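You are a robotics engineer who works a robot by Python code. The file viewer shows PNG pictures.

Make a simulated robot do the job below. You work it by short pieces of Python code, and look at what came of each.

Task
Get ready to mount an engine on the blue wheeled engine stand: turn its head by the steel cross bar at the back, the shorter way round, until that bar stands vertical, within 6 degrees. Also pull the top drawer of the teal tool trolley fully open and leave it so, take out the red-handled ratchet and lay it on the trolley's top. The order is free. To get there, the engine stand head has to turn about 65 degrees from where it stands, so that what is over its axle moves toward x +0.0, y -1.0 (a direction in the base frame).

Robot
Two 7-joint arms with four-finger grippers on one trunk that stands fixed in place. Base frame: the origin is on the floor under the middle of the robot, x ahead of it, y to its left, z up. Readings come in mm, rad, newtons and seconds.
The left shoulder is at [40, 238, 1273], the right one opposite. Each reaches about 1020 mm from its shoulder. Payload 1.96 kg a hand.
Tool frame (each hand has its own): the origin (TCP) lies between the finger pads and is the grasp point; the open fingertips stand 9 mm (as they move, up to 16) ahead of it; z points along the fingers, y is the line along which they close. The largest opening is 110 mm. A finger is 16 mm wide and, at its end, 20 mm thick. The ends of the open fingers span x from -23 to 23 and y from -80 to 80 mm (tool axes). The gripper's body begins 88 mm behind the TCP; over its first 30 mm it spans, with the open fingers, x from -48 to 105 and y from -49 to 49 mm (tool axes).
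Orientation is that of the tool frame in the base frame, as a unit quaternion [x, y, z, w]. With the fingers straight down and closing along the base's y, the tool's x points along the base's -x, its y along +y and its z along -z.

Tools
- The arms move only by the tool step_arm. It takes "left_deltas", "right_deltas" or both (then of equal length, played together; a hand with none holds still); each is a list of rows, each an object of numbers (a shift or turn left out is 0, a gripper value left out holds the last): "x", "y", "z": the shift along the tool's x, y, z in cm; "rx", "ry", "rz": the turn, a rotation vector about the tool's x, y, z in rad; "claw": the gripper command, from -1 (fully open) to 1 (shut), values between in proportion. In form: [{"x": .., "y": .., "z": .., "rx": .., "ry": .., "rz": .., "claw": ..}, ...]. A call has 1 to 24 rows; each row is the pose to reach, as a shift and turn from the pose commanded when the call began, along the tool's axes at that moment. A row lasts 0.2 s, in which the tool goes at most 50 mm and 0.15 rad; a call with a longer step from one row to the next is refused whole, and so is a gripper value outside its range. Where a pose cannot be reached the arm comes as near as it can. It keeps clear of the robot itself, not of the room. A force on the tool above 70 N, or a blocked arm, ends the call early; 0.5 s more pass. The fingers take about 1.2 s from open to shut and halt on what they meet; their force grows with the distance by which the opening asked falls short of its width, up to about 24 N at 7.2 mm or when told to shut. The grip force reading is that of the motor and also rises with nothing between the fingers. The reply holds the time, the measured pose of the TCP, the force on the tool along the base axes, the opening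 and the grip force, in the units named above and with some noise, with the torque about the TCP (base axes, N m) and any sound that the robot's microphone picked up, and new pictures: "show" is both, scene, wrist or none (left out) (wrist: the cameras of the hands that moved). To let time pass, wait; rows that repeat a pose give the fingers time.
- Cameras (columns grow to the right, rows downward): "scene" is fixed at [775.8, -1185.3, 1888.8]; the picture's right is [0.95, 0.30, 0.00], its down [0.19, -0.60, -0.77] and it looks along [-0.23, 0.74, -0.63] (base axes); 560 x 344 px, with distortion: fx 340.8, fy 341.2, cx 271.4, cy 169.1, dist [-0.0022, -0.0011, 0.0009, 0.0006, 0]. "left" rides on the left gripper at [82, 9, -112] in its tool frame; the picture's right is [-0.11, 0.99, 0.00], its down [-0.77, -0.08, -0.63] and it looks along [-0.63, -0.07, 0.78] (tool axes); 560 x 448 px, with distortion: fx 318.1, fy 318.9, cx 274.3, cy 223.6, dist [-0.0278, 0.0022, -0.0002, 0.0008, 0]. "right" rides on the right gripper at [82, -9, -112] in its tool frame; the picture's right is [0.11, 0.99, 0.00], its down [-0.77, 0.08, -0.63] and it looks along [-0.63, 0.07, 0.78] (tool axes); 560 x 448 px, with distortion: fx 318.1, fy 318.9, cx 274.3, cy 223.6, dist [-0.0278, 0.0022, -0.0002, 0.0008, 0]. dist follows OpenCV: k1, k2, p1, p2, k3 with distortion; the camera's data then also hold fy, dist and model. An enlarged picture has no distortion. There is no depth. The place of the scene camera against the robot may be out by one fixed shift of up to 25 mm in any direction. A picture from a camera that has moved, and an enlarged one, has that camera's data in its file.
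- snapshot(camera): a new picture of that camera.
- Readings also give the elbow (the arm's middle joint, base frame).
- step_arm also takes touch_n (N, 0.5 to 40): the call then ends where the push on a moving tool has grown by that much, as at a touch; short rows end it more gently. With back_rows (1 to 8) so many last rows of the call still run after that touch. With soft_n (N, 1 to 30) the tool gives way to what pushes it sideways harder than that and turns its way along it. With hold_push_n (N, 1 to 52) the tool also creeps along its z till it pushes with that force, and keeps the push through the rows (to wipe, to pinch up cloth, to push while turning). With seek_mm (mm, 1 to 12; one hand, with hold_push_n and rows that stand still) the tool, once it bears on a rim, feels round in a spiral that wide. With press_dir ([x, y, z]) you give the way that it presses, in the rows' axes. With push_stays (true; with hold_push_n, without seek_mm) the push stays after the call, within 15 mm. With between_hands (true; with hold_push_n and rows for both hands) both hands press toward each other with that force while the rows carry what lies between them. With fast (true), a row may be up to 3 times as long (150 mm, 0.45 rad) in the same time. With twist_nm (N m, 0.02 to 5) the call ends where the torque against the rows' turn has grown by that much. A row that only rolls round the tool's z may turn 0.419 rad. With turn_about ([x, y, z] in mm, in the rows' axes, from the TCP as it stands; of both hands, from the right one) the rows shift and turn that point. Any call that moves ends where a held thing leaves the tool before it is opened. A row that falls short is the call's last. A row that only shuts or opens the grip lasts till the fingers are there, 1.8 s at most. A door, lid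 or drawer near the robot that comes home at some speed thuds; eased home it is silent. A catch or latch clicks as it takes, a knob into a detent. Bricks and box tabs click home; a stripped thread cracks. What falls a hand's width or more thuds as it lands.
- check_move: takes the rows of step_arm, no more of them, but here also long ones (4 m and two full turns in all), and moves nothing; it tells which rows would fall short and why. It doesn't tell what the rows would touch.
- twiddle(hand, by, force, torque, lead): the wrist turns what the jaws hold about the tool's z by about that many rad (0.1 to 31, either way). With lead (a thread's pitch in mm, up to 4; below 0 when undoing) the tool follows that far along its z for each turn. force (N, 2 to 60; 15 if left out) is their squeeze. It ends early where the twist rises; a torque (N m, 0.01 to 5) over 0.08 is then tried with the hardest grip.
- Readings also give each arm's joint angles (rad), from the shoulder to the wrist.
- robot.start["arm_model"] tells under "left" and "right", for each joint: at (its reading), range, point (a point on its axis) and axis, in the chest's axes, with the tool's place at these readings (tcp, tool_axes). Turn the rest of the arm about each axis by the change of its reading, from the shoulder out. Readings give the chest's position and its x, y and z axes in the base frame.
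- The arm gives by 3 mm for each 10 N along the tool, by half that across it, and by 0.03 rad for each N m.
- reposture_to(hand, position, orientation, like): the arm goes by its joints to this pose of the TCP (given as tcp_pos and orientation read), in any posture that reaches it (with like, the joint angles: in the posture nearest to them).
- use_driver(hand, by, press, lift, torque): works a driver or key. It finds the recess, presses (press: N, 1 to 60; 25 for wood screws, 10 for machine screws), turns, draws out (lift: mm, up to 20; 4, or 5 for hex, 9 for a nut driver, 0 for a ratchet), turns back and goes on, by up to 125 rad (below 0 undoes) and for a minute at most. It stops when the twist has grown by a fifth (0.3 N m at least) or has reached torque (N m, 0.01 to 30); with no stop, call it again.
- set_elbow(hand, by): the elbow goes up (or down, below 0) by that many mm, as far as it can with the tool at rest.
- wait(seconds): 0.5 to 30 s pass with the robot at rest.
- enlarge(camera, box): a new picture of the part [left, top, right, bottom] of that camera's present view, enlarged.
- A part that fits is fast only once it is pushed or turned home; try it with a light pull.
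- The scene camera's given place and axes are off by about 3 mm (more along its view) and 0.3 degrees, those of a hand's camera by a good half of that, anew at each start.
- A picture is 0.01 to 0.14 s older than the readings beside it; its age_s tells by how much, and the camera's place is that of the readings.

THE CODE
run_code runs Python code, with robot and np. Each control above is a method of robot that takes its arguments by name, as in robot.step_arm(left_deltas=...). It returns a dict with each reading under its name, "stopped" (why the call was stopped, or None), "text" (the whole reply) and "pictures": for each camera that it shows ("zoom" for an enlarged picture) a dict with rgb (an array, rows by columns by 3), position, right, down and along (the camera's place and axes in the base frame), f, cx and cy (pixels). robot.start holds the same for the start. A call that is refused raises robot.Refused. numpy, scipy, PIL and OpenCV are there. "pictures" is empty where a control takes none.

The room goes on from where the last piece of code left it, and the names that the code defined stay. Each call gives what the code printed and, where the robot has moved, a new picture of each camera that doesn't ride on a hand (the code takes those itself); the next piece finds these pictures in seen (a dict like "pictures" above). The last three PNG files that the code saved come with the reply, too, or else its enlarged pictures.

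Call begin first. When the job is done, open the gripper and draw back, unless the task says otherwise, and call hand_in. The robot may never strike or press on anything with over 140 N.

Request:
begin()

```text
The code runs in /workdir/runs/start0.
t: 0.0
left_tcp_pos: [364.9, -1.2, 1267.2]
left_orientation: [0.244, 0.97, 0.0, -0.001]
left_contact_force: [0.3, 0.0, -0.2]
left_wrist_torque: [-0.03, -0.02, -0.03]
left_finger_gap: 110.0
left_grasp_force: 0.0
left_joint angles: [1.991, 0.295, -1.37, 2.087, -1.724, 2.004, -2.447]
left_elbow: [431.5, 335.5, 1455.3]
right_tcp_pos: [267.0, -635.1, 1244.5]
right_orientation: [0.0, 1.0, 0.0, 0.0]
right_contact_force: [0.3, 0.1, 0.9]
right_wrist_torque: [-0.03, -0.01, -0.03]
right_finger_gap: 109.7
right_grasp_force: 0.0
right_joint angles: [1.857, 0.182, 1.213, 1.963, -1.208, -2.149, -1.484]
right_elbow: [452.4, -348.7, 1404.5]
chest position: [-0.2, -0.6, 1272.5]
chest axes: [[1.0, 0.0, 0.0], [0.0, 1.0, 0.0], [0.0, 0.0, 1.0]]
at 0 s; pictures: scene
```

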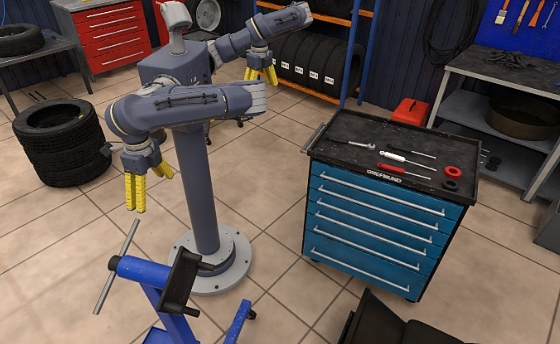

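```python
from PIL import Image
import json
print({k:(v if k not in('pictures',) else None) for k,v in robot.start.items()})
def save(p,name):
    Image.fromarray(p['rgb']).save(name)
r=robot.enlarge(camera='scene',box=[280,80,500,320]); save(r['pictures']['zoom'],'a.png'); print(r['text'])
r=robot.enlarge(camera='scene',box=[70,190,270,344]); save(r['pictures']['zoom'],'b.png')
a=robot.snapshot(camera='left'); b=robot.snapshot(camera='right')
Image.fromarray(np.hstack([a['pictures']['left']['rgb'],b['pictures']['right']['rgb']])).save('c.png')
print({k:v for k,v in a['pictures']['left'].items() if k!='rgb'})
```

```text
{'stopped': None, 'text': 't: 0.0\nleft_tcp_pos: [364.9, -1.2, 1267.2]\nleft_orientation: [0.244, 0.97, 0.0, -0.001]\nleft_contact_force: [0.3, 0.0, -0.2]\nleft_wrist_torque: [-0.03, -0.02, -0.03]\nleft_finger_gap: 110.0\nleft_grasp_force: 0.0\nleft_joint angles: [1.991, 0.295, -1.37, 2.087, -1.724, 2.004, -2.447]\nleft_elbow: [431.5, 335.5, 1455.3]\nright_tcp_pos: [267.0, -635.1, 1244.5]\nright_orientation: [0.0, 1.0, 0.0, 0.0]\nright_contact_force: [0.3, 0.1, 0.9]\nright_wrist_torque: [-0.03, -0.01, -0.03]\nright_finger_gap: 109.7\nright_grasp_force: 0.0\nright_joint angles: [1.857, 0.182, 1.213, 1.963, -1.208, -2.149, -1.484]\nright_elbow: [452.4, -348.7, 1404.5]\nchest position: [-0.2, -0.6, 1272.5]\nchest axes: [[1.0, 0.0, 0.0], [0.0, 1.0, 0.0], [0.0, 0.0, 1.0]]', 't': 0.0, 'left_tcp_pos': [364.9, -1.2, 1267.2], 'left_orientation': [0.244, 0.97, 0.0, -0.001], 'left_contact_force': [0.3, 0.0, -0.2], 'left_wrist_torque': [-0.03, -0.02, -0.03], 'left_finger_gap': 110.0, 'left_grasp_force': 0.0, 'left_joint angles': [1.991, 0.295, -1.37, 2.087, -1.724, 2.004, -2.447], 'left_elbow': [431.5, 335.5, 1455.3], 'right_tcp_pos': [267.0, -635.1, 1244.5], 'right_orientation':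 [0.0, 1.0, 0.0, 0.0], 'right_contact_force': [0.3, 0.1, 0.9], 'right_wrist_torque': [-0.03, -0.01, -0.03], 'right_finger_gap': 109.7, 'right_grasp_force': 0.0, 'right_joint angles': [1.857, 0.182, 1.213, 1.963, -1.208, -2.149, -1.484], 'right_elbow': [452.4, -348.7, 1404.5], 'chest position': [-0.2, -0.6, 1272.5], 'chest axes': [[1.0, 0.0, 0.0], [0.0, 1.0, 0.0], [0.0, 0.0, 1.0]], 'pictures': None, 'arm_model': {'left': {'at': [1.99072, 0.29531, -1.36991, 2.08776, -1.72491, 2.00434, -2.44713], 'range': [[-1.15192, 2.96706], [-0.40143, 2.56563], [-2.56563, 2.56563], [0.03491, 2.51327], [-2.86234, 2.86234], [-2.86234, 2.86234], [-3.00197, 3.00197]], 'point': [[40.0, 161.1, 0.0], [40.0, 238.3, 0.0], [156.0, 277.0, 51.8], [432.5, 336.1, 182.5], [430.2, 223.8, 205.9], [365.7, -0.2, 221.5], [365.6, -0.3, 166.5]], 'axis': [[0.0, -1.0, 0.0], [-0.4078, 0.0, 0.9131], [-0.8736, -0.2911, -0.3901], [0.4526, -0.1909, -0.8711], [0.2761, 0.9588, -0.0666], [0.8034, 0.325, 0.4989], [0.001, 0.0016, 1.0]], 'slides': [False, False, False, False, False, False, False], 'tcp': [365.5, -0.6, -6.4], 'tool_axes': [[-0.8811, 0.473, 0.0001], [0.473, 0.8811, -0.0019], [-0.001, -0.0016, -1.0]]}, 'right': {'at': [1.85738, 0.18151, 1.21318, 1.96402, -1.20724, -2.14763, -1.48353], 'range': [[-1.15192, 2.96706], [-0.40143, 2.56563], [-2.56563, 2.56563], [0.03491, 2.51327], [-2.86234, 2.86234], [-2.86234, 2.86234], [-3.00197, 3.00197]], 'point': [[40.0, -161.1, 0.0], [40.0, -238.3, 0.0], [165.3, -262.3, 36.9], [448.9, -348.7, 132.6], [408.1, -451.8, 162.2], [267.4, -634.4, 199.5], [267.3, -634.4, 144.5]], 'axis': [[0.0, -1.0, 0.0], [0.2827, 0.0, -0.9592], [0.9435, -0.1805, 0.278], [0.2042, -0.3443, -0.9164], [-0.6027, -0.7819, 0.1594], [-0.8629, -0.0764, -0.4996], [-0.0007, -0.0003, -1.0]], 'slides': [False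, False, False, False, False, False, False], 'tcp': [267.2, -634.5, -28.4], 'tool_axes': [[-1.0, -0.0009, 0.0007], [-0.0009, 1.0, -0.0003], [-0.0007, -0.0003, -1.0]]}}}
1.43 times; it has an f, cx and cy of its own
{'position': array([ 297.7,   46. , 1378.7]), 'right': array([ 0.5648,  0.8253, -0.0025]), 'down': array([ 0.6422, -0.4377,  0.6292]), 'along': array([ 0.5182, -0.3569, -0.7772]), 'f': 318.1, 'cx': 274.3, 'cy': 223.6, 'fy': 318.9, 'dist': array([-0.0278,  0.0022, -0.0002,  0.0008,  0.    ]), 'model': 'radial', 'age_s': 0.12}
at 0 s; pictures: a.png, b.png, c.png
```

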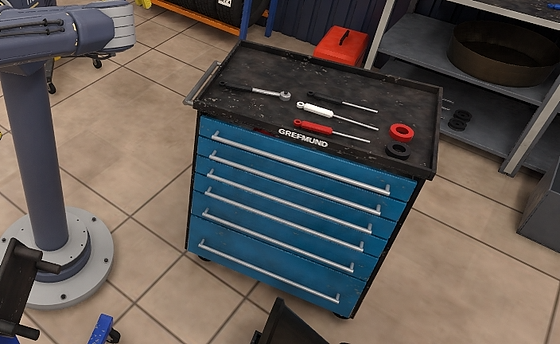

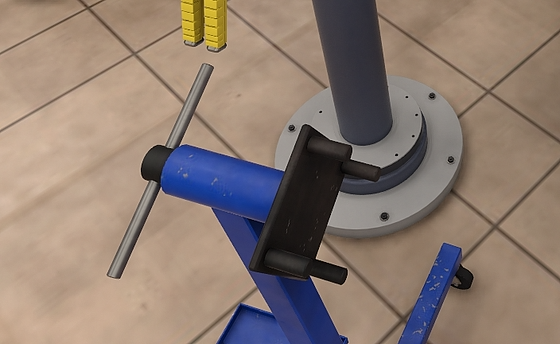

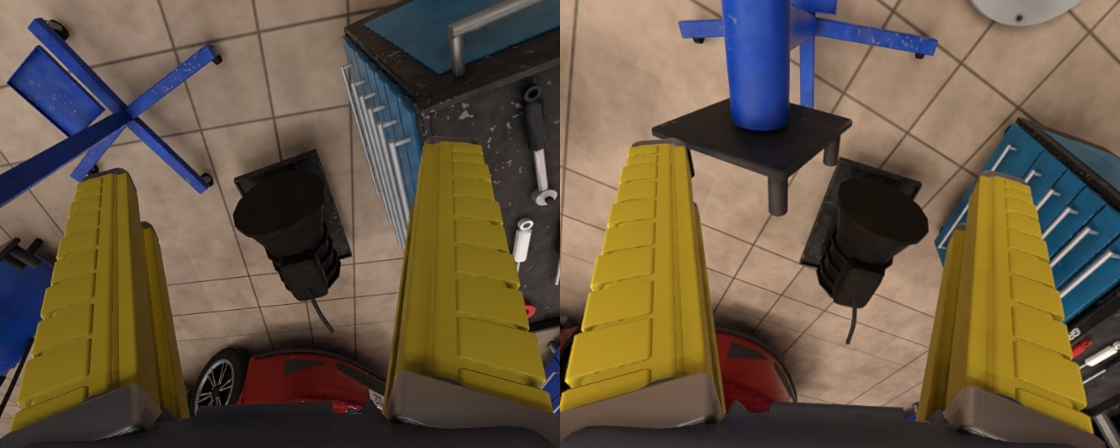

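```python
import cv2
from scipy.spatial.transform import Rotation as Rot
np.set_printoptions(precision=3,suppress=True,linewidth=160)
def ray(p,u,v):
    K=np.array([[p['f'],0,p['cx']],[0,p.get('fy',p['f']),p['cy']],[0,0,1.]])
    d=p.get('dist',None)
    if d is None: d=np.zeros(5)
    n=cv2.undistortPoints(np.array([[[u,v]]],float),K,np.array(d,float))[0,0]
    r=np.array(p['right'])*n[0]+np.array(p['down'])*n[1]+np.array(p['along'])
    return np.array(p['position'],float), r/np.linalg.norm(r)
def proj(p,X):
    X=np.atleast_2d(np.array(X,float))-np.array(p['position'])
    c=np.stack([X@p['right'],X@p['down'],X@p['along']],1)
    K=np.array([[p['f'],0,p['cx']],[0,p.get('fy',p['f']),p['cy']],[0,0,1.]])
    d=p.get('dist',None)
    if d is None: d=np.zeros(5)
    return cv2.projectPoints(c,np.zeros(3),np.zeros(3),K,np.array(d,float))[0][:,0]
def tri(*obs):
    A=np.zeros((3,3));b=np.zeros(3);rs=[]
    for p,u,v in obs:
        o,d=ray(p,u,v);M=np.eye(3)-np.outer(d,d);A+=M;b+=M@o;rs.append((o,M))
    X=np.linalg.solve(A,b)
    return X,[round(float(np.linalg.norm(M@(X-o))),1) for o,M in rs]
def onz(p,u,v,z,ax=2):
    o,d=ray(p,u,v);return o+d*(z-o[ax])/d[ax]
def zoom(cam,box,name=None):
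    p=robot.enlarge(camera=cam,box=box)['pictures']['zoom']
    if name: save(p,name)
    return p
def snap(cam,name=None,s=2):
    p=robot.snapshot(camera=cam)['pictures'][cam]
    if name: Image.fromarray(p['rgb']).resize((p['rgb'].shape[1]*s,p['rgb'].shape[0]*s),Image.LANCZOS).save(name)
    return p
L0=a['pictures']['left'];R0=b['pictures']['right']
S1=zoom('scene',[80,205,220,325],'a.png')
S2=zoom('scene',[295,100,490,220],'b.png')
S3=zoom('scene',[295,150,490,310],'c.png')
print(S1['rgb'].shape,{k:v for k,v in S1.items() if k!='rgb'})
```

```text
(344, 560, 3) {'position': array([  775.8, -1185.3,  1888.8]), 'right': array([0.955, 0.297, 0.   ]), 'down': array([ 0.188, -0.605, -0.774]), 'along': array([-0.23 ,  0.739, -0.633]), 'f': 976.3, 'cx': 628.1, 'cy': -102.7, 'age_s': 0.11}
at 0 s; pictures: a.png, b.png, c.png
```

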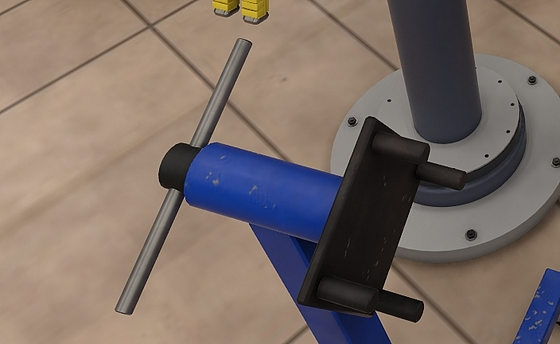

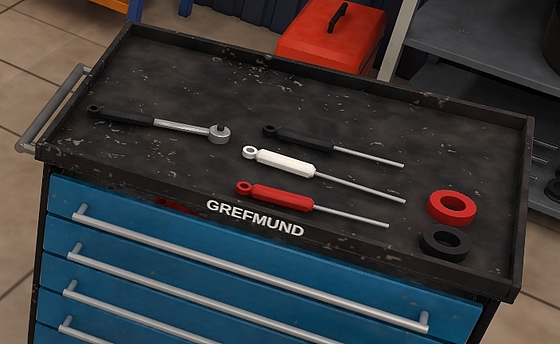

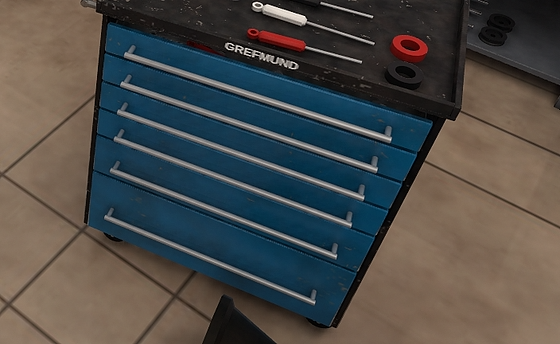

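```python
ST={}
def upd(r):
    for h in('left','right'):
        if h+'_tcp_pos' in r:
            ST[h]=(np.array(r[h+'_tcp_pos'],float),Rot.from_quat(r[h+'_orientation']))
    ST['r']=r
    return r
upd(robot.start)
def rep(r,h):
    R=Rot.from_quat(r[h+'_orientation']).as_matrix()
    print(h,'t',r['t'],'pos',r[h+'_tcp_pos'],'z',R[:,2],'y',R[:,1],'F',r[h+'_contact_force'],'T',r[h+'_wrist_torque'],'gap',r[h+'_finger_gap'],'gf',r[h+'_grasp_force'],'elb',r[h+'_elbow'],'stop',r['stopped'])
    ex=[l for l in r['text'].split('\n') if not l.startswith(('left_','right_','chest','t:'))]
    if ex: print('   ',ex)
def rows_to(h,pos=None,R=None,claw=None,step=40,rstep=0.12,n=None):
    p0,R0_=ST[h]
    pos=p0 if pos is None else np.array(pos,float)
    R=R0_ if R is None else R
    d=R0_.inv().apply(pos-p0); rv=(R0_.inv()*R).as_rotvec()
    if n is None: n=max(1,int(np.ceil(max(np.linalg.norm(d)/step,np.linalg.norm(rv)/rstep))))
    rows=[]
    for i in range(1,n+1):
        f=i/n
        row=dict(x=d[0]*f/10,y=d[1]*f/10,z=d[2]*f/10,rx=rv[0]*f,ry=rv[1]*f,rz=rv[2]*f)
        row={k:float(v) for k,v in row.items()}
        if claw is not None: row['claw']=claw
        rows.append(row)
    return rows
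def go(h,pos=None,R=None,claw=None,step=40,rstep=0.12,quiet=False,**kw):
    pos=ST[h][0] if pos is None else np.array(pos,float)
    R=ST[h][1] if R is None else R
    while True:
        rows=rows_to(h,pos,R,claw,step,rstep)
        last=len(rows)<=24
        r=upd(robot.step_arm(**{h+'_deltas':rows[:24]},**kw))
        if last or r['stopped']: break
    if not quiet: rep(r,h)
    return r
def chk(h,pos=None,R=None):
    rows=rows_to(h,pos,R,step=45,rstep=0.14)
    if len(rows)>24: rows=rows_to(h,pos,R,n=24)
    r=robot.check_move(**{h+'_deltas':rows}); print(r['text']); return r
def ori(z,y):
    z=np.array(z,float);z/=np.linalg.norm(z);y=np.array(y,float);y=y-z*(y@z);y/=np.linalg.norm(y)
    return Rot.from_matrix(np.stack([np.cross(y,z),y,z],1))
chk('right',[60,-635,1290])
go('right',[60,-635,1290])
R1=snap('right','a.png')
```

```text
every row is in reach
right t 1.7 pos [58.5, -635.7, 1291.4] z [ 0.004  0.    -1.   ] y [-0.002  1.    -0.   ] F [-0.8, 0.6, -0.5] T [-0.01, 0.05, 0.0] gap 109.7 gf 0.1 elb [363.4, -500.7, 1433.2] stop None
    ["right joints allow a turn about the tool's z of: [5.061, -1.222]"]
at 2 s; pictures: scene, a.png
```

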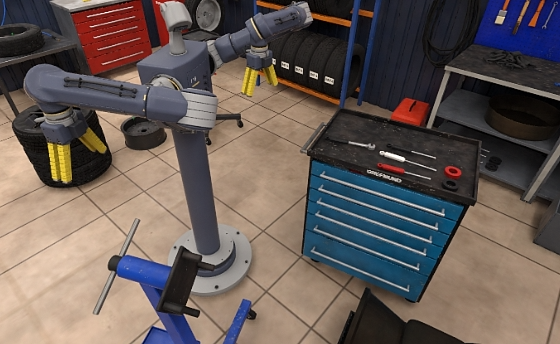

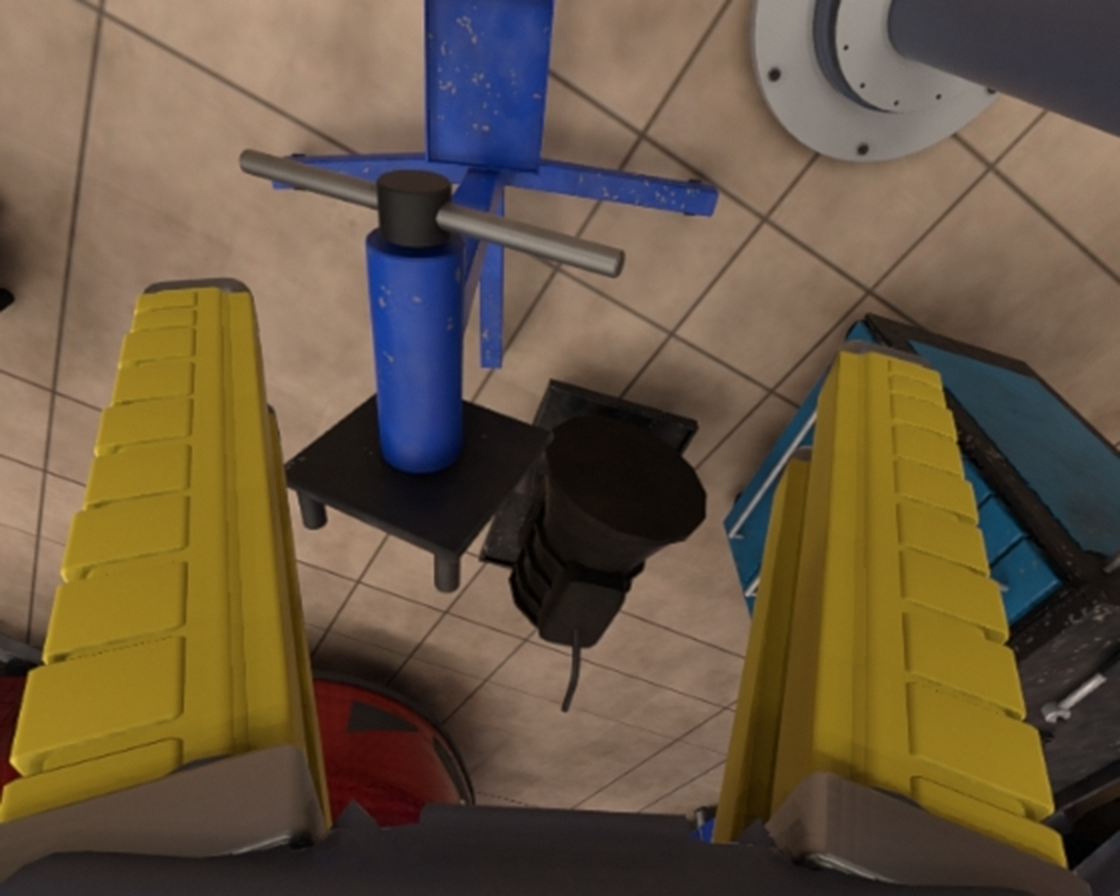

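```python
print(tri((R1,618/2,263/2),(S1,244.5,42)))
print(tri((R1,246/2,161/2),(S1,124.5,311)))
print(tri((R1,413/2,181/2),(S1,168,165)))
go('right',[60,-760,1250])
R2=snap('right','a.png')
go('right',[60,-540,1250])
R3=snap('right','b.png')
```

```text
(array([ 124.844, -585.656, 1045.245]), [1.2, 1.2])
(array([ 127.339, -850.884,  917.217]), [1.6, 1.6])
(array([ 106.705, -719.349,  985.722]), [3.6, 3.6])
right t 3.1 pos [63.0, -759.0, 1248.7] z [-0.002  0.002 -1.   ] y [-0.002  1.     0.002] F [0.2, -0.8, 0.2] T [0.02, 0.01, 0.01] gap 109.7 gf 0.1 elb [327.1, -543.0, 1418.9] stop None
    ["right joints allow a turn about the tool's z of: [4.887, -1.571]"]
right t 4.8 pos [57.3, -541.2, 1249.9] z [ 0.    -0.008 -1.   ] y [-0.002  1.    -0.008] F [0.4, -0.4, -0.7] T [0.02, 0.0, -0.02] gap 109.7 gf 0.1 elb [387.8, -491.7, 1382.9] stop None
    ["right joints allow a turn about the tool's z of: [5.236, -0.873]"]
at 5 s; pictures: scene, a.png, b.png
```

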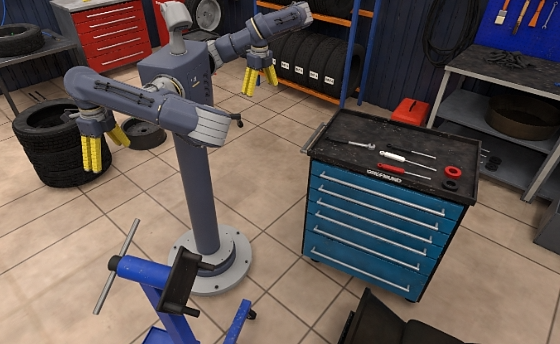

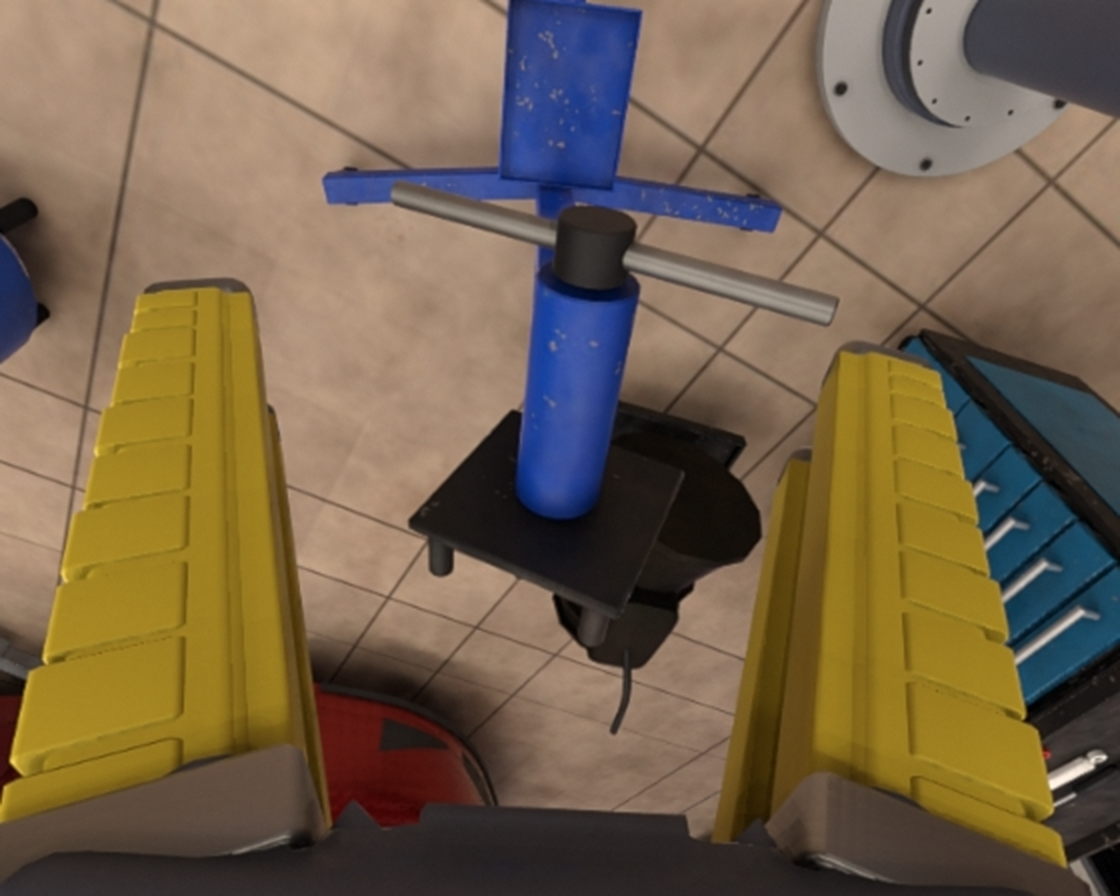

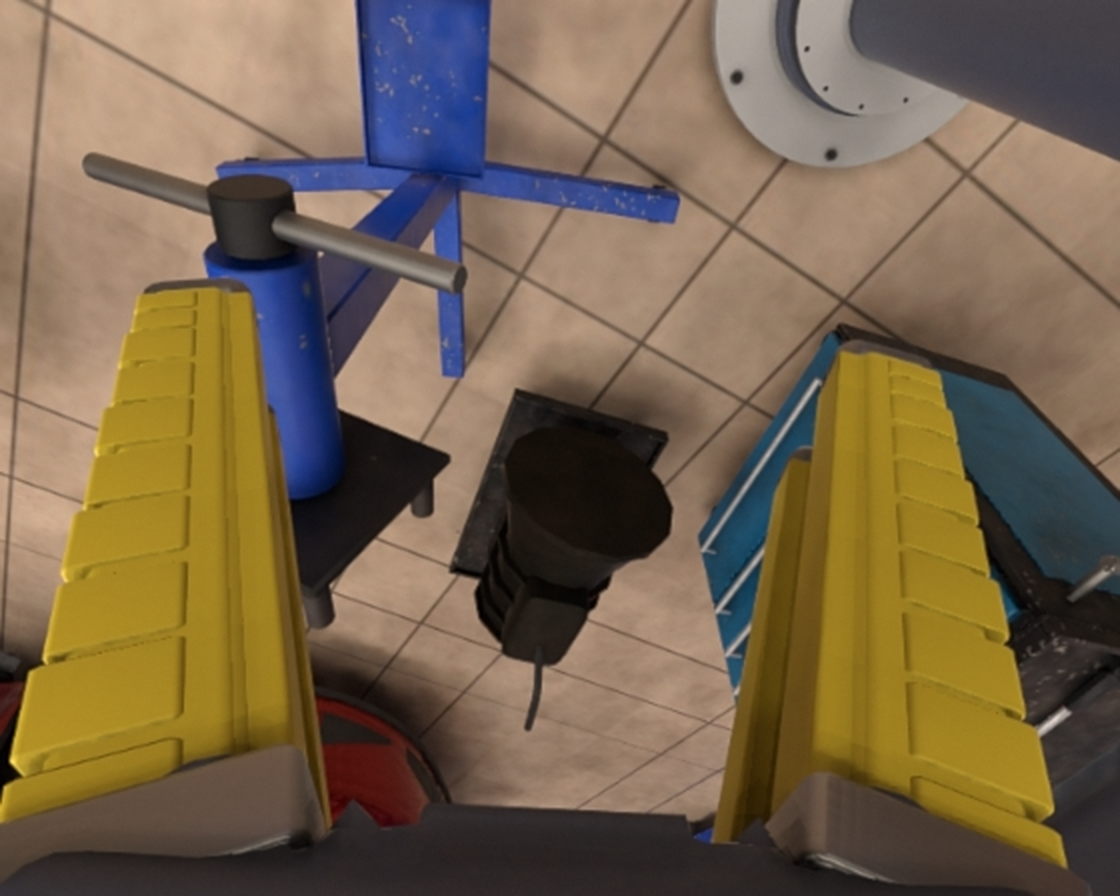

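```python
def h2(p,u,v): return (p,(u+.5)/2-.5,(v+.5)/2-.5)
A,e=tri(h2(R1,618,263),h2(R2,833,311),h2(R3,459,279));print(A,e)
B,e=tri(h2(R1,246,161),h2(R2,396,194),h2(R3,89,165));print(B,e)
H,e=tri(h2(R1,413,182),h2(R2,596,220),h2(R3,250,188));print(H,e)
d=A-B;print(np.linalg.norm(d),np.degrees(np.arctan2(d[2],d[1])),(A+B)/2)
print(tri(h2(R1,552,433),h2(R2,684,473),h2(R3,449,456)))
print(tri(h2(R1,285,467),h2(R2,410,521)))
print(tri(h2(R1,459,553),h2(R2,620,610),h2(R3,312,590)))
for X in (A,B,H): print(proj(S1,X))
```

```text
[ 131.585 -584.219 1025.631] [0.4, 1.0, 0.6]
[ 133.082 -858.794  899.358] [1.3, 0.6, 0.8]
[ 116.929 -721.904  958.735] [0.8, 0.6, 0.3]
302.22229965267354 24.697008125461597 [ 132.333 -721.506  962.495]
(array([ 350.684, -601.108,  920.748]), [0.8, 0.4, 0.8])
(array([ 377.226, -841.646,  975.622]), [4.3, 4.3])
(array([ 347.589, -674.845, 1081.475]), [2.6, 1.3, 1.5])
[[253.689  54.54 ]]
[[131.258 327.489]]
[[184.854 181.948]]
at 5 s; pictures: none, as the robot has not moved
```

```python
from scipy.optimize import least_squares
AM=robot.start['arm_model'];CH=np.array([-0.2,-0.6,1272.5])
def fk(h,q):
    m=AM[h];Rm=np.eye(3);t=np.zeros(3);pts=[]
    for i in range(7):
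        p=np.array(m['point'][i]);ax=np.array(m['axis'][i]);ax=ax/np.linalg.norm(ax)
        pts.append(Rm@p+t+CH)
        Ri=Rot.from_rotvec(ax*(q[i]-m['at'][i])).as_matrix()
        t=Rm@(p-Ri@p)+t;Rm=Rm@Ri
    return Rm@np.array(m['tcp'])+t+CH,Rot.from_matrix(Rm@np.array(m['tool_axes']).T),np.array(pts)
def ik(h,pos,R,q0,w=0.01):
    rg=np.array(AM[h]['range']);q0=np.clip(q0,rg[:,0]+.051,rg[:,1]-.051)
    def f(q):
        p,Rq,_=fk(h,q)
        return np.r_[(p-pos)/100,(Rq*R.inv()).as_rotvec()*3,w*(q-q0)]
    s=least_squares(f,q0,bounds=(rg[:,0]+.05,rg[:,1]-.05),max_nfev=60)
    return s.x,np.linalg.norm(s.fun[:6])
def Q(h): return np.array(ST['r'][h+'_joint angles'])
print(fk('right',Q('right'))[0],ST['right'][0])
C=np.array([132.3,-721.5,962.5])
def barpose(th,rad=115,a=0,s=1,back=0):
    th=np.radians(th);a=np.radians(a)
    r=np.array([0,np.cos(th),np.sin(th)]);t=np.array([0,-np.sin(th),np.cos(th)])
    z=np.cos(a)*np.array([1,0,0])-np.sin(a)*r
    return C+rad*r-back*z,ori(z,s*t)
for a_ in (0,25):
  for s in (1,-1):
    q=Q('right');print('a',a_,'s',s)
    for th,bk in ((24.7,80),(24.7,0),(57,0),(90,0),(90,80)):
        p,R=barpose(th,a=a_,s=s,back=bk)
        q,e=ik('right',p,R,q);print('  ',th,bk,q,round(e,3),fk('right',q)[2][3],fk('right',q)[2][5])
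```

```text
[  58.284 -540.959 1248.549] [  57.3 -541.2 1249.9]
a 0 s 1
   24.7 80 [ 2.917  1.429  1.194  1.979 -0.549 -2.812 -0.215] 0.329 [  35.047 -681.385 1306.474] [-153.461 -619.503 1024.207]
   24.7 0 [ 2.87   1.393  1.401  2.026 -0.645 -2.622 -0.363] 0.0 [  46.82  -680.271 1318.467] [ -95.603 -617.081 1010.632]
   57 0 [ 2.917  1.276  1.334  1.991 -0.563 -2.689  0.417] 0.0 [  54.019 -671.714 1369.663] [ -95.595 -658.943 1059.031]
   90 0 [ 2.917  1.245  1.331  1.829 -0.434 -2.739  1.249] 0.0 [  56.863 -668.526 1382.502] [ -95.593 -721.583 1077.575]
   90 80 [ 2.917  1.26   1.189  1.814 -0.399 -2.812  1.308] 0.471 [  51.369 -669.683 1378.623] [-143.27  -718.25  1097.917]
a 0 s -1
   24.7 80 [ 2.917  1.394  1.211  1.823 -0.475 -2.812 -2.952] 0.911 [  38.929 -680.042 1321.109] [-150.181 -683.257 1032.551]
   24.7 0 [ 2.588  1.357  1.628  1.866 -0.398 -2.812 -2.952] 0.826 [  73.764 -678.424 1323.84 ] [ -90.991 -683.297 1020.739]
   57 0 [ 2.809  1.282  1.408  1.991 -0.437 -2.812 -2.62 ] 0.0 [  65.625 -672.478 1363.678] [ -95.597 -658.884 1058.947]
   90 0 [ 2.917  1.245  1.331  1.829 -0.435 -2.739 -1.893] 0.0 [  56.858 -668.533 1382.477] [ -95.595 -721.488 1077.531]
   90 80 [ 2.917  1.26   1.189  1.814 -0.4   -2.812 -1.834] 0.471 [  51.363 -669.69  1378.595] [-143.276 -718.154 1097.872]
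a 25 s 1
   24.7 80 [ 2.917  1.39   1.146  2.346 -0.28  -2.812 -0.342] 0.239 [  37.595 -679.689 1324.177] [-132.568 -510.432 1076.317]
   24.7 0 [ 2.855  1.353  1.417  2.327 -0.34  -2.553 -0.523] 0.0 [  52.991 -678.077 1335.11 ] [ -74.263 -529.578 1050.87 ]
   57 0 [ 2.719  1.099  1.415  2.254 -0.649 -2.236  0.092] 0.0 [ 105.499 -648.076 1431.336] [ -74.246 -606.496 1139.784]
   90 0 [ 2.745  1.045  1.386  1.94  -0.923 -2.106  0.871] 0.0 [ 109.215 -637.975 1453.858] [ -74.225 -721.598 1173.861]
   90 80 [ 2.912  1.054  1.103  1.886 -0.935 -2.278  0.981] 0.0 [  69.152 -638.372 1463.63 ] [-146.725 -721.599 1207.678]
a 25 s -1
   24.7 80 [ 2.598  1.284  1.372  2.206 -0.169 -2.812 -2.952] 1.092 [  82.862 -672.592 1356.332] [-137.136 -584.627 1105.532]
   24.7 0 [ 2.138  1.167  1.91   2.253  0.075 -2.812 -2.952] 0.806 [ 168.015 -658.221 1341.068] [ -54.226 -589.033 1086.397]
   57 0 [ 2.251  1.106  1.669  2.254 -0.144 -2.791 -2.575] 0.0 [ 173.171 -649.268 1376.334] [ -74.249 -606.424 1139.724]
   90 0 [ 2.301  1.066  1.564  1.94  -0.444 -2.608 -1.923] 0.0 [ 177.501 -642.303 1396.092] [ -74.235 -721.489 1173.839]
   90 80 [ 2.557  1.125  1.241  1.886 -0.46  -2.755 -1.822] 0.0 [ 120.741 -651.658 1414.096] [-146.736 -721.487 1207.653]
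at 5 s; pictures: none, as the robot has not moved
```

```python
p,R=barpose(24.7,rad=115,a=25,s=1,back=60);print(p)
q=Q('right')
for P in ([70,-640,1200],p):
    q,e=ik('right',np.array(P,float),R,q);print(q,e)
chk('right',[70,-640,1200],R)
```

```text
[  77.922 -593.984 1021.151]
[ 2.917  0.931  0.98   2.395 -0.355 -2.812  0.063] 0.054753311336416775
[ 2.917  1.393  1.192  2.341 -0.248 -2.812 -0.342] 0.11507079711641517
every row is in reach
at 5 s; pictures: scene
```

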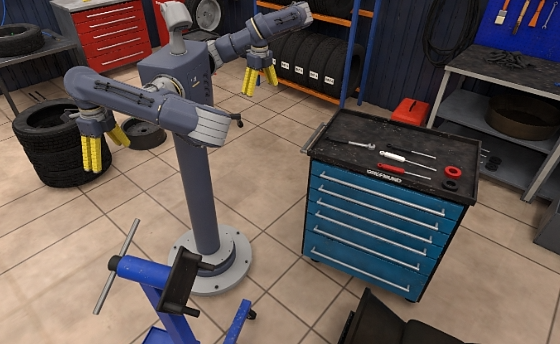

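```python
def barpose(th,rad=115,a=0,b=0,back=0):
    th=np.radians(th);a=np.radians(a);b=np.radians(b)
    r=np.array([0,np.cos(th),np.sin(th)]);t=np.array([0,-np.sin(th),np.cos(th)]);X=np.array([1.,0,0])
    n=np.cos(b)*X-np.sin(b)*t;y=np.sin(b)*X+np.cos(b)*t
    z=np.cos(a)*n-np.sin(a)*r
    return C+rad*r-back*z,ori(z,y)
for a_,b_ in ((10,20),(20,20),(15,15)):
    q=Q('right');print('a',a_,'b',b_)
    for th,bk in ((24.7,60),(24.7,-8),(57,-8),(90,-8),(90,60)):
        p,R=barpose(th,a=a_,b=b_,back=bk)
        q,e=ik('right',p,R,q);print('  ',th,bk,q,round(e,3),fk('right',q)[2][3],fk('right',q)[2][5])
```

```text
a 10 b 20
   24.7 60 [ 2.917  1.203  1.158  2.155 -0.978 -2.191 -0.639] 0.0 [  55.993 -662.764 1403.066] [-134.098 -612.179 1119.609]
   24.7 -8 [ 2.865  1.187  1.396  2.185 -0.986 -1.965 -0.759] 0.0 [  71.231 -661.491 1404.405] [ -71.181 -613.344 1093.854]
   57 -8 [ 2.917  1.101  1.357  1.975 -1.169 -2.039  0.084] 0.0 [  71.145 -648.148 1441.331] [ -71.16  -700.266 1131.371]
   90 -8 [ 2.917  1.192  1.376  1.641 -0.987 -2.427  1.082] 0.0 [  63.263 -662.105 1404.094] [ -71.151 -795.645 1115.751]
   90 60 [ 2.917  1.246  1.21   1.529 -0.653 -2.812  1.404] 0.086 [  53.336 -668.189 1384.293] [-128.389 -815.203 1130.516]
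a 20 b 20
   24.7 60 [ 2.917  1.174  1.148  2.306 -0.869 -2.14  -0.767] 0.0 [  58.412 -658.782 1415.059] [-121.903 -566.287 1135.824]
   24.7 -8 [ 2.879  1.164  1.393  2.302 -0.839 -1.919 -0.875] 0.0 [  71.737 -658.299 1414.117] [ -61.868 -578.287 1106.239]
   57 -8 [ 2.862  1.027  1.379  2.078 -1.16  -1.866 -0.033] 0.0 [  89.285 -634.371 1467.754] [ -61.841 -677.257 1160.567]
   90 -8 [ 2.917  1.11   1.378  1.693 -1.213 -2.143  0.916] 0.0 [  70.973 -649.711 1437.524] [ -61.822 -792.256 1152.763]
   90 60 [ 2.917  1.155  1.201  1.576 -0.985 -2.479  1.143] 0.0 [  61.64  -656.243 1421.892] [-121.864 -814.105 1176.032]
a 15 b 15
   24.7 60 [ 2.917  1.252  1.145  2.222 -0.808 -2.327 -0.627] 0.0 [  50.966 -668.623 1382.878] [-136.292 -579.46  1107.151]
   24.7 -8 [ 2.862  1.223  1.396  2.238 -0.827 -2.081 -0.757] 0.0 [  67.497 -666.036 1389.796] [ -72.861 -588.35  1084.337]
   57 -8 [ 2.896  1.086  1.352  2.059 -1.07  -2.019  0.031] 0.0 [  75.963 -645.512 1446.653] [ -72.841 -674.057 1136.678]
   90 -8 [ 2.917  1.141  1.36   1.726 -1.055 -2.255  0.963] 0.0 [  67.54  -654.712 1425.147] [ -72.826 -776.561 1134.472]
   90 60 [ 2.917  1.196  1.177  1.62  -0.779 -2.632  1.239] 0.0 [  57.181 -661.915 1405.641] [-136.267 -793.551 1152.086]
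at 5 s; pictures: none, as the robot has not moved
```

```python
p,R=barpose(24.7,a=15,b=15,back=60);print(p)
go('right',[70,-620,1190],R)
chk('right',p,R)
go('right',p,R,step=30)
R4=snap('right','a.png')
print(proj(R4,[A,B,H,C])*2)
```

```text
[  76.319 -609.181 1030.671]
right t 9.2 pos [70.4, -617.1, 1190.2] z [ 0.933 -0.13  -0.336] y [ 0.257 -0.412  0.874] F [-0.2, 0.2, 0.0] T [0.03, -0.04, -0.01] gap 109.7 gf 0.1 elb [79.7, -594.8, 1533.9] stop None
    ["right joints allow a turn about the tool's z of: [3.316, -2.967]"]
every row is in reach
right t 10.8 pos [76.0, -609.5, 1031.2] z [ 0.934 -0.128 -0.334] y [ 0.26  -0.4    0.879] F [-0.7, -0.6, -0.4] T [0.04, 0.0, -0.01] gap 109.7 gf 0.2 elb [67.1, -669.5, 1374.9] stop None
    ["right joints allow a turn about the tool's z of: [3.665, -2.793]"]
[[559.265 193.447]
 [501.865 626.21 ]
 [499.243 533.407]
 [517.924 504.248]]
at 11 s; pictures: scene, a.png
```

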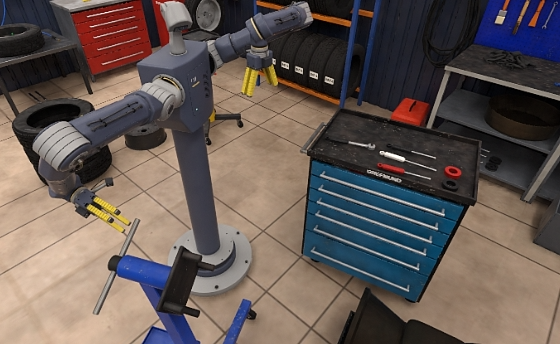

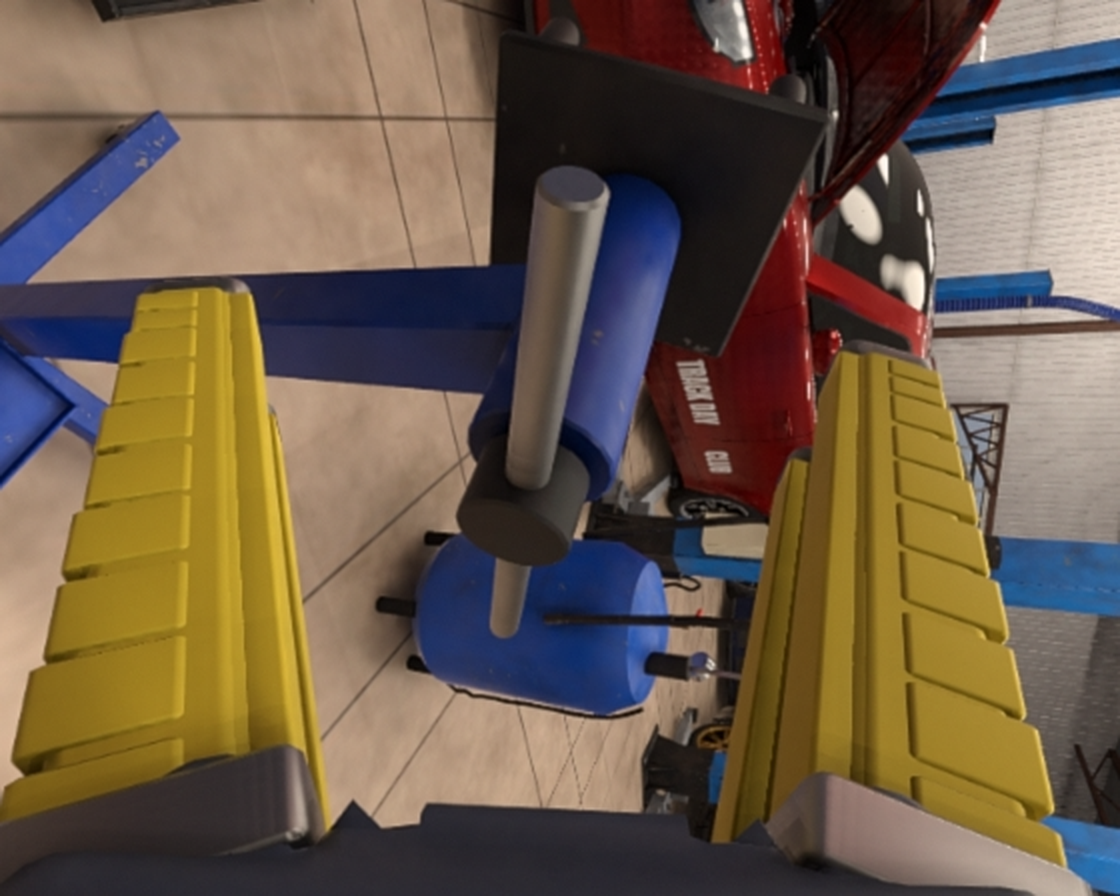

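```python
A,e=tri(h2(R1,618,263),h2(R2,833,311),h2(R3,459,279),h2(R4,573,187),h2(R4,573,187));print(A,e)
B,e=tri(h2(R1,246,161),h2(R2,396,194),h2(R3,89,165),h2(R4,505,624));print(B,e)
H,e=tri(h2(R1,413,182),h2(R2,596,220),h2(R3,250,188),h2(R4,513,533));print(H,e)
d=A-B;print(np.linalg.norm(d),np.degrees(np.arctan2(d[2],d[1])),(A+B)/2)
C=(A+B)/2
th0=np.degrees(np.arctan2(d[2],d[1]))
Sbefore=zoom('scene',[60,200,270,344],'b.png')
p,R=barpose(th0,rad=112,a=15,b=15,back=-8)
go('right',p,R,step=15,claw=-0.3,touch_n=6)
R5=snap('right','a.png')
```

```text
[ 130.991 -584.024 1028.677] [0.5, 2.3, 0.1, 1.4, 1.4]
[ 133.215 -858.207  900.58 ] [1.2, 1.1, 1.1, 1.6]
[ 115.738 -721.026  964.207] [0.6, 2.1, 1.2, 1.9]
302.6389436237523 25.04182961818264 [ 132.103 -721.115  964.629]
right t 13.9 pos [141.1, -621.3, 1008.4] z [ 0.932 -0.133 -0.338] y [ 0.259 -0.411  0.874] F [0.6, -0.6, 0.2] T [0.05, -0.03, -0.01] gap 72.8 gf 2.1 elb [98.1, -665.2, 1377.3] stop None
    ["right joints allow a turn about the tool's z of: [3.665, -2.793]"]
at 14 s; pictures: scene, b.png, a.png
```

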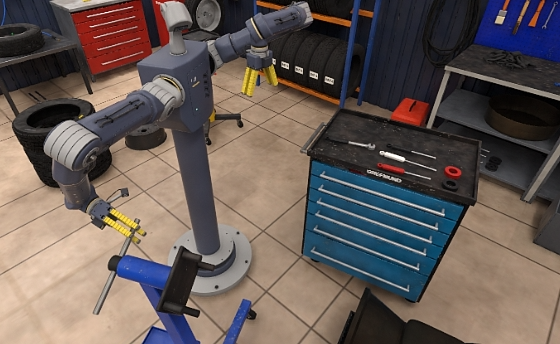

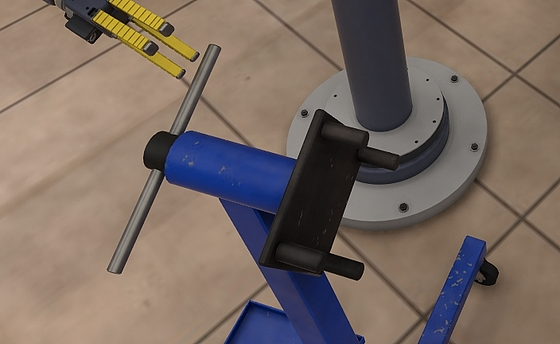

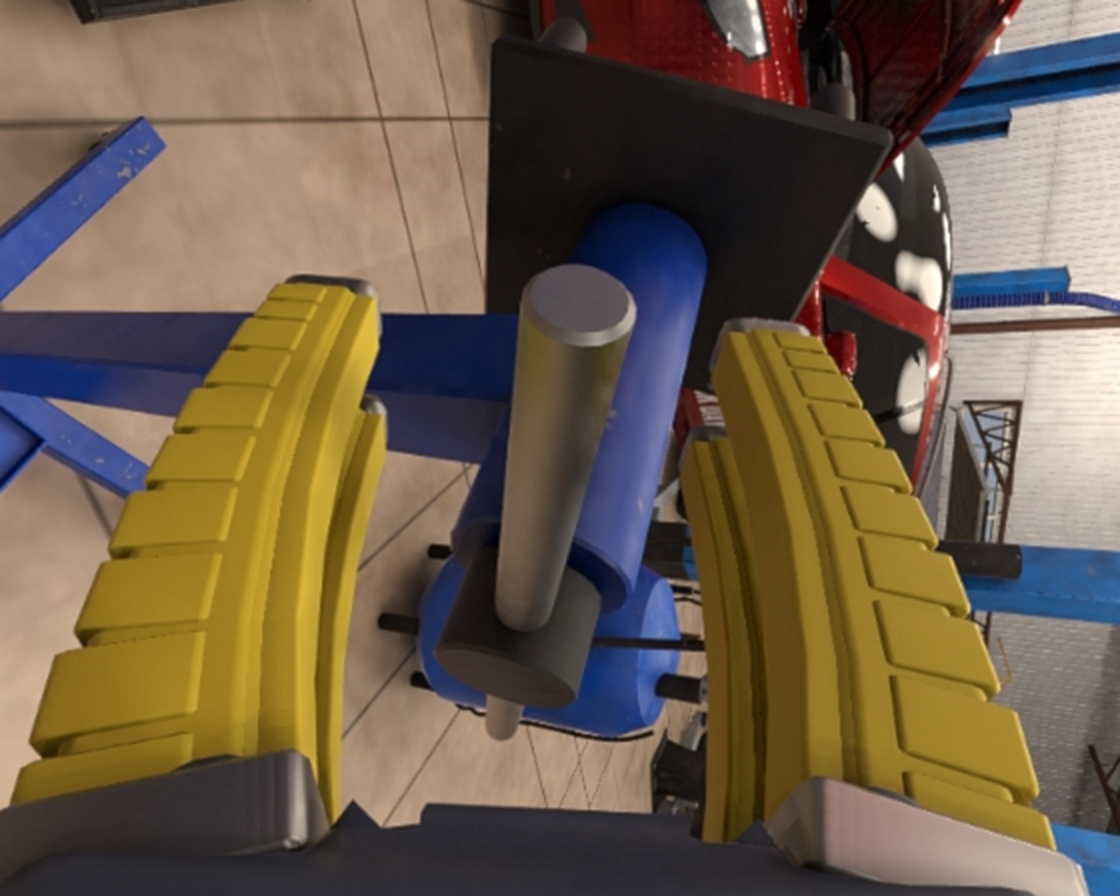

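```python
A2,e=tri(h2(R1,618,263),h2(R2,833,311),h2(R3,459,279),h2(R4,573,187),h2(R5,578,304),h2(R5,578,304));print(A2,e)
p0,Rr=ST['right']
print('A in tool',Rr.inv().apply(A2-p0),'C in tool',Rr.inv().apply(C-p0))
print(proj(R5,[A2,B,H,C,p0])*2)
dy=float(Rr.inv().apply(C+(A2-C)*112/151-p0)[1]);print(dy)
r=upd(robot.step_arm(right_deltas=[dict(y=dy/10*0.8,claw=0.3)]));rep(r,'right')
r=upd(robot.step_arm(right_deltas=[dict(claw=1)]*3));rep(r,'right')
R6=snap('right','a.png')
```

```text
[ 130.001 -584.828 1029.312] [0.5, 1.7, 1.0, 2.4, 1.2, 1.2]
A in tool [ 37.339   0.441 -22.277] C in tool [-107.565    0.381   19.737]
[[576.16  295.831]
 [501.224 720.152]
 [500.646 669.093]
 [516.981 624.451]
 [548.09  407.264]]
0.42525134497054196
right t 14.9 pos [141.0, -621.3, 1008.5] z [ 0.932 -0.133 -0.338] y [ 0.259 -0.411  0.874] F [0.8, -0.1, 0.4] T [0.03, 0.03, -0.02] gap 40.3 gf 3.2 elb [98.1, -665.2, 1377.3] stop None
    ["right joints allow a turn about the tool's z of: [3.665, -2.793]"]
right t 16.3 pos [142.2, -623.6, 1007.7] z [ 0.932 -0.13  -0.338] y [ 0.26  -0.41   0.874] F [7.8, -2.6, 0.6] T [0.01, -0.01, 0.12] gap 3.0 gf 18.6 elb [98.4, -665.3, 1379.8] stop None
    ["right joints allow a turn about the tool's z of: [3.665, -2.793]"]
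at 16 s; pictures: scene, a.png
```

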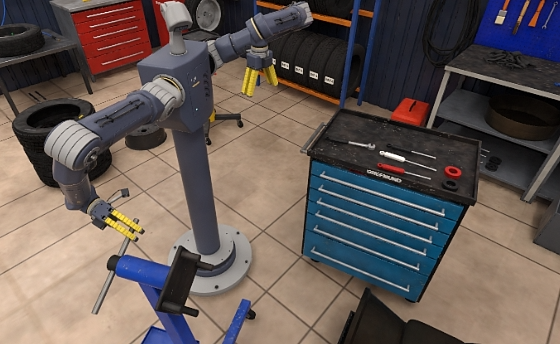

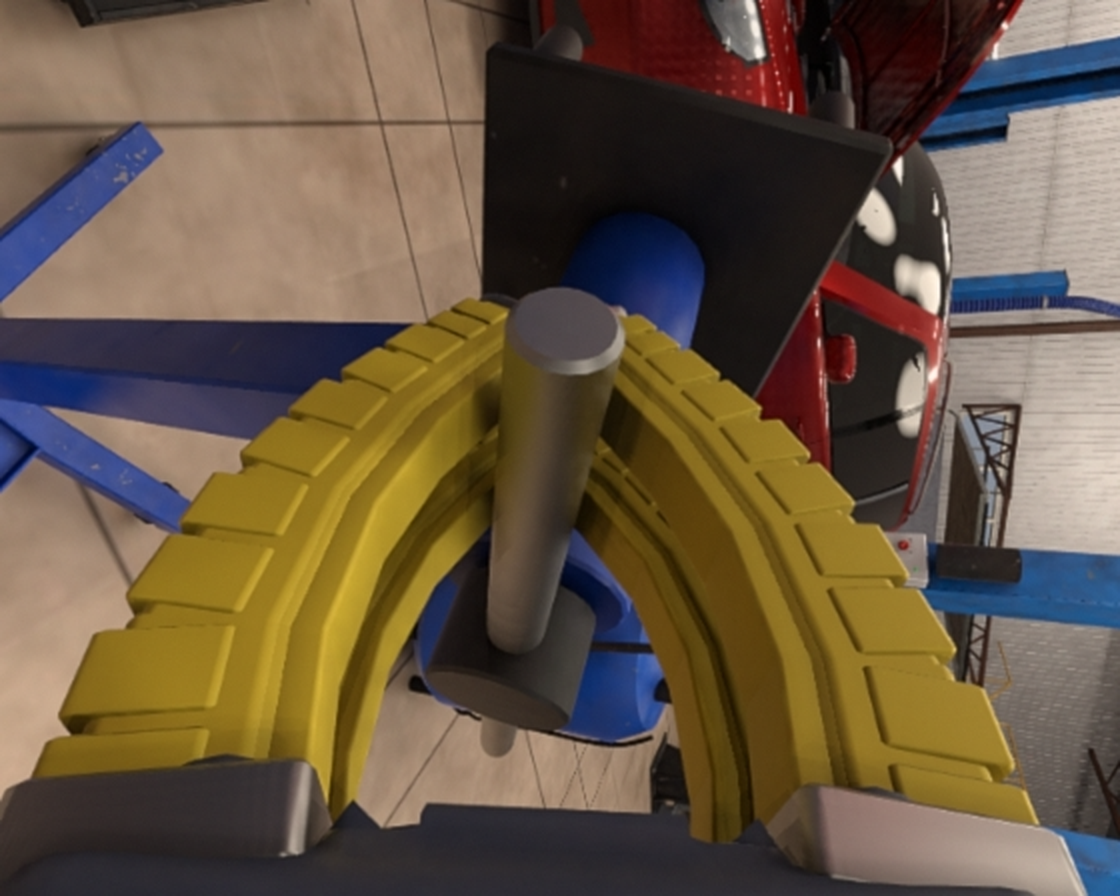

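```python
Sn=zoom('scene',[60,200,270,344])
im=np.hstack([Sbefore['rgb'],Sn['rgb']])
bl=(Sbefore['rgb'].astype(float)/2+Sn['rgb']/2).astype(np.uint8)
Image.fromarray(bl).resize((1120,688),Image.LANCZOS).save('a.png')
r=upd(robot.wait(seconds=0.5));rep(r,'right')
print(proj(R6,[A2,B,H,C,ST['right'][0]])*2)
```

```text
right t 16.8 pos [142.2, -623.6, 1007.7] z [ 0.932 -0.13  -0.338] y [ 0.26  -0.41   0.874] F [7.1, -1.6, 0.4] T [-0.01, 0.0, 0.13] gap 3.0 gf 19.0 elb [98.4, -665.3, 1379.8] stop None
[[579.175 320.456]
 [499.728 732.338]
 [499.883 685.22 ]
 [516.422 639.734]
 [551.112 430.128]]
at 17 s; pictures: scene, a.png
```

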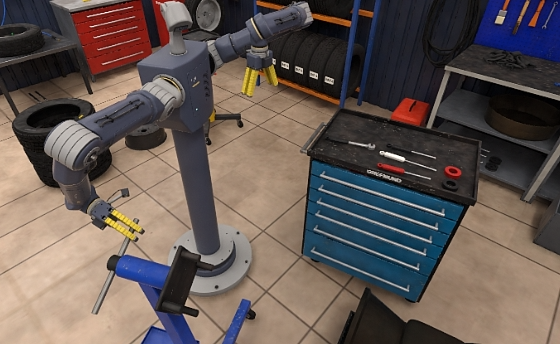

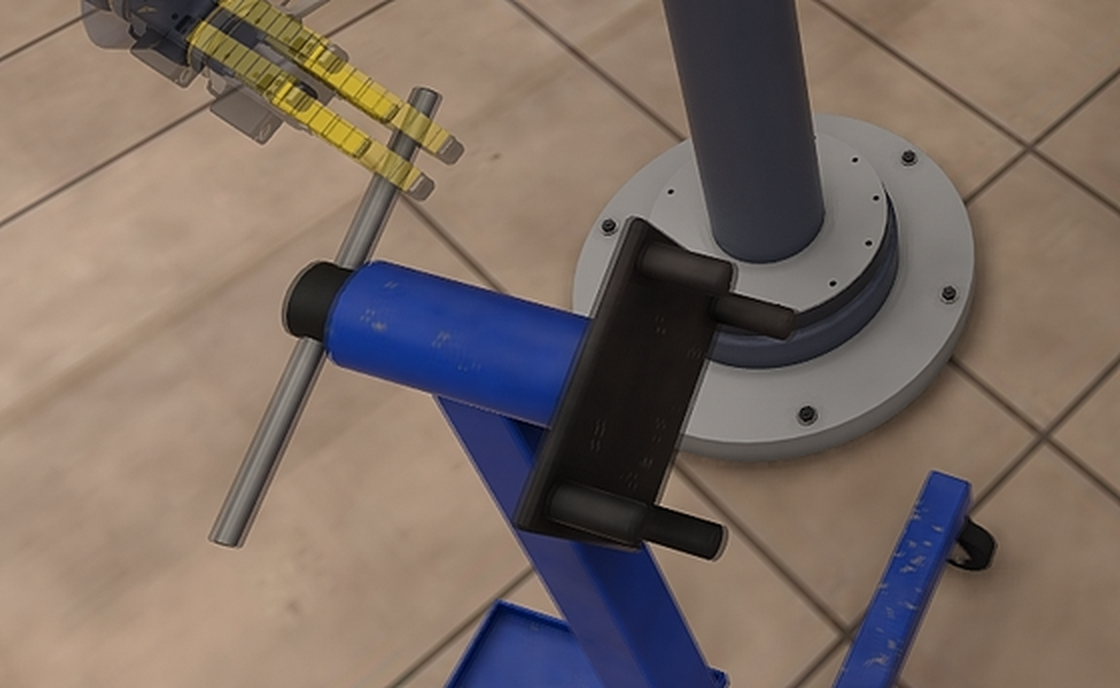

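```python
r=upd(robot.step_arm(right_deltas=[dict(claw=0.15)]*2));rep(r,'right')
R7=snap('right')
r=upd(robot.step_arm(right_deltas=[dict(z=-0.7),dict(z=-1.4),dict(z=-1.4)]));rep(r,'right')
R8=snap('right','a.png')
print(proj(R8,[A2,B,H,C,ST['right'][0]])*2)
S8=zoom('scene',[95,205,165,275],'b.png')
```

```text
right t 18.6 pos [144.2, -622.3, 1007.8] z [ 0.934 -0.128 -0.334] y [ 0.256 -0.412  0.875] F [-0.7, -0.5, -0.4] T [-0.01, 0.0, 0.02] gap 48.4 gf 3.5 elb [99.0, -665.1, 1377.8] stop None
    ["right joints allow a turn about the tool's z of: [3.665, -2.793]"]
right t 19.3 pos [127.9, -620.6, 1012.8] z [ 0.934 -0.13  -0.333] y [ 0.255 -0.411  0.876] F [0.6, 0.3, 0.9] T [-0.02, 0.04, 0.0] gap 48.4 gf 3.7 elb [92.2, -668.7, 1377.0] stop None
    ["right joints allow a turn about the tool's z of: [3.665, -2.793]"]
[[570.813 273.278]
 [501.491 703.059]
 [501.472 641.617]
 [517.009 600.146]
 [546.187 422.332]]
at 19 s; pictures: scene, a.png, b.png
```

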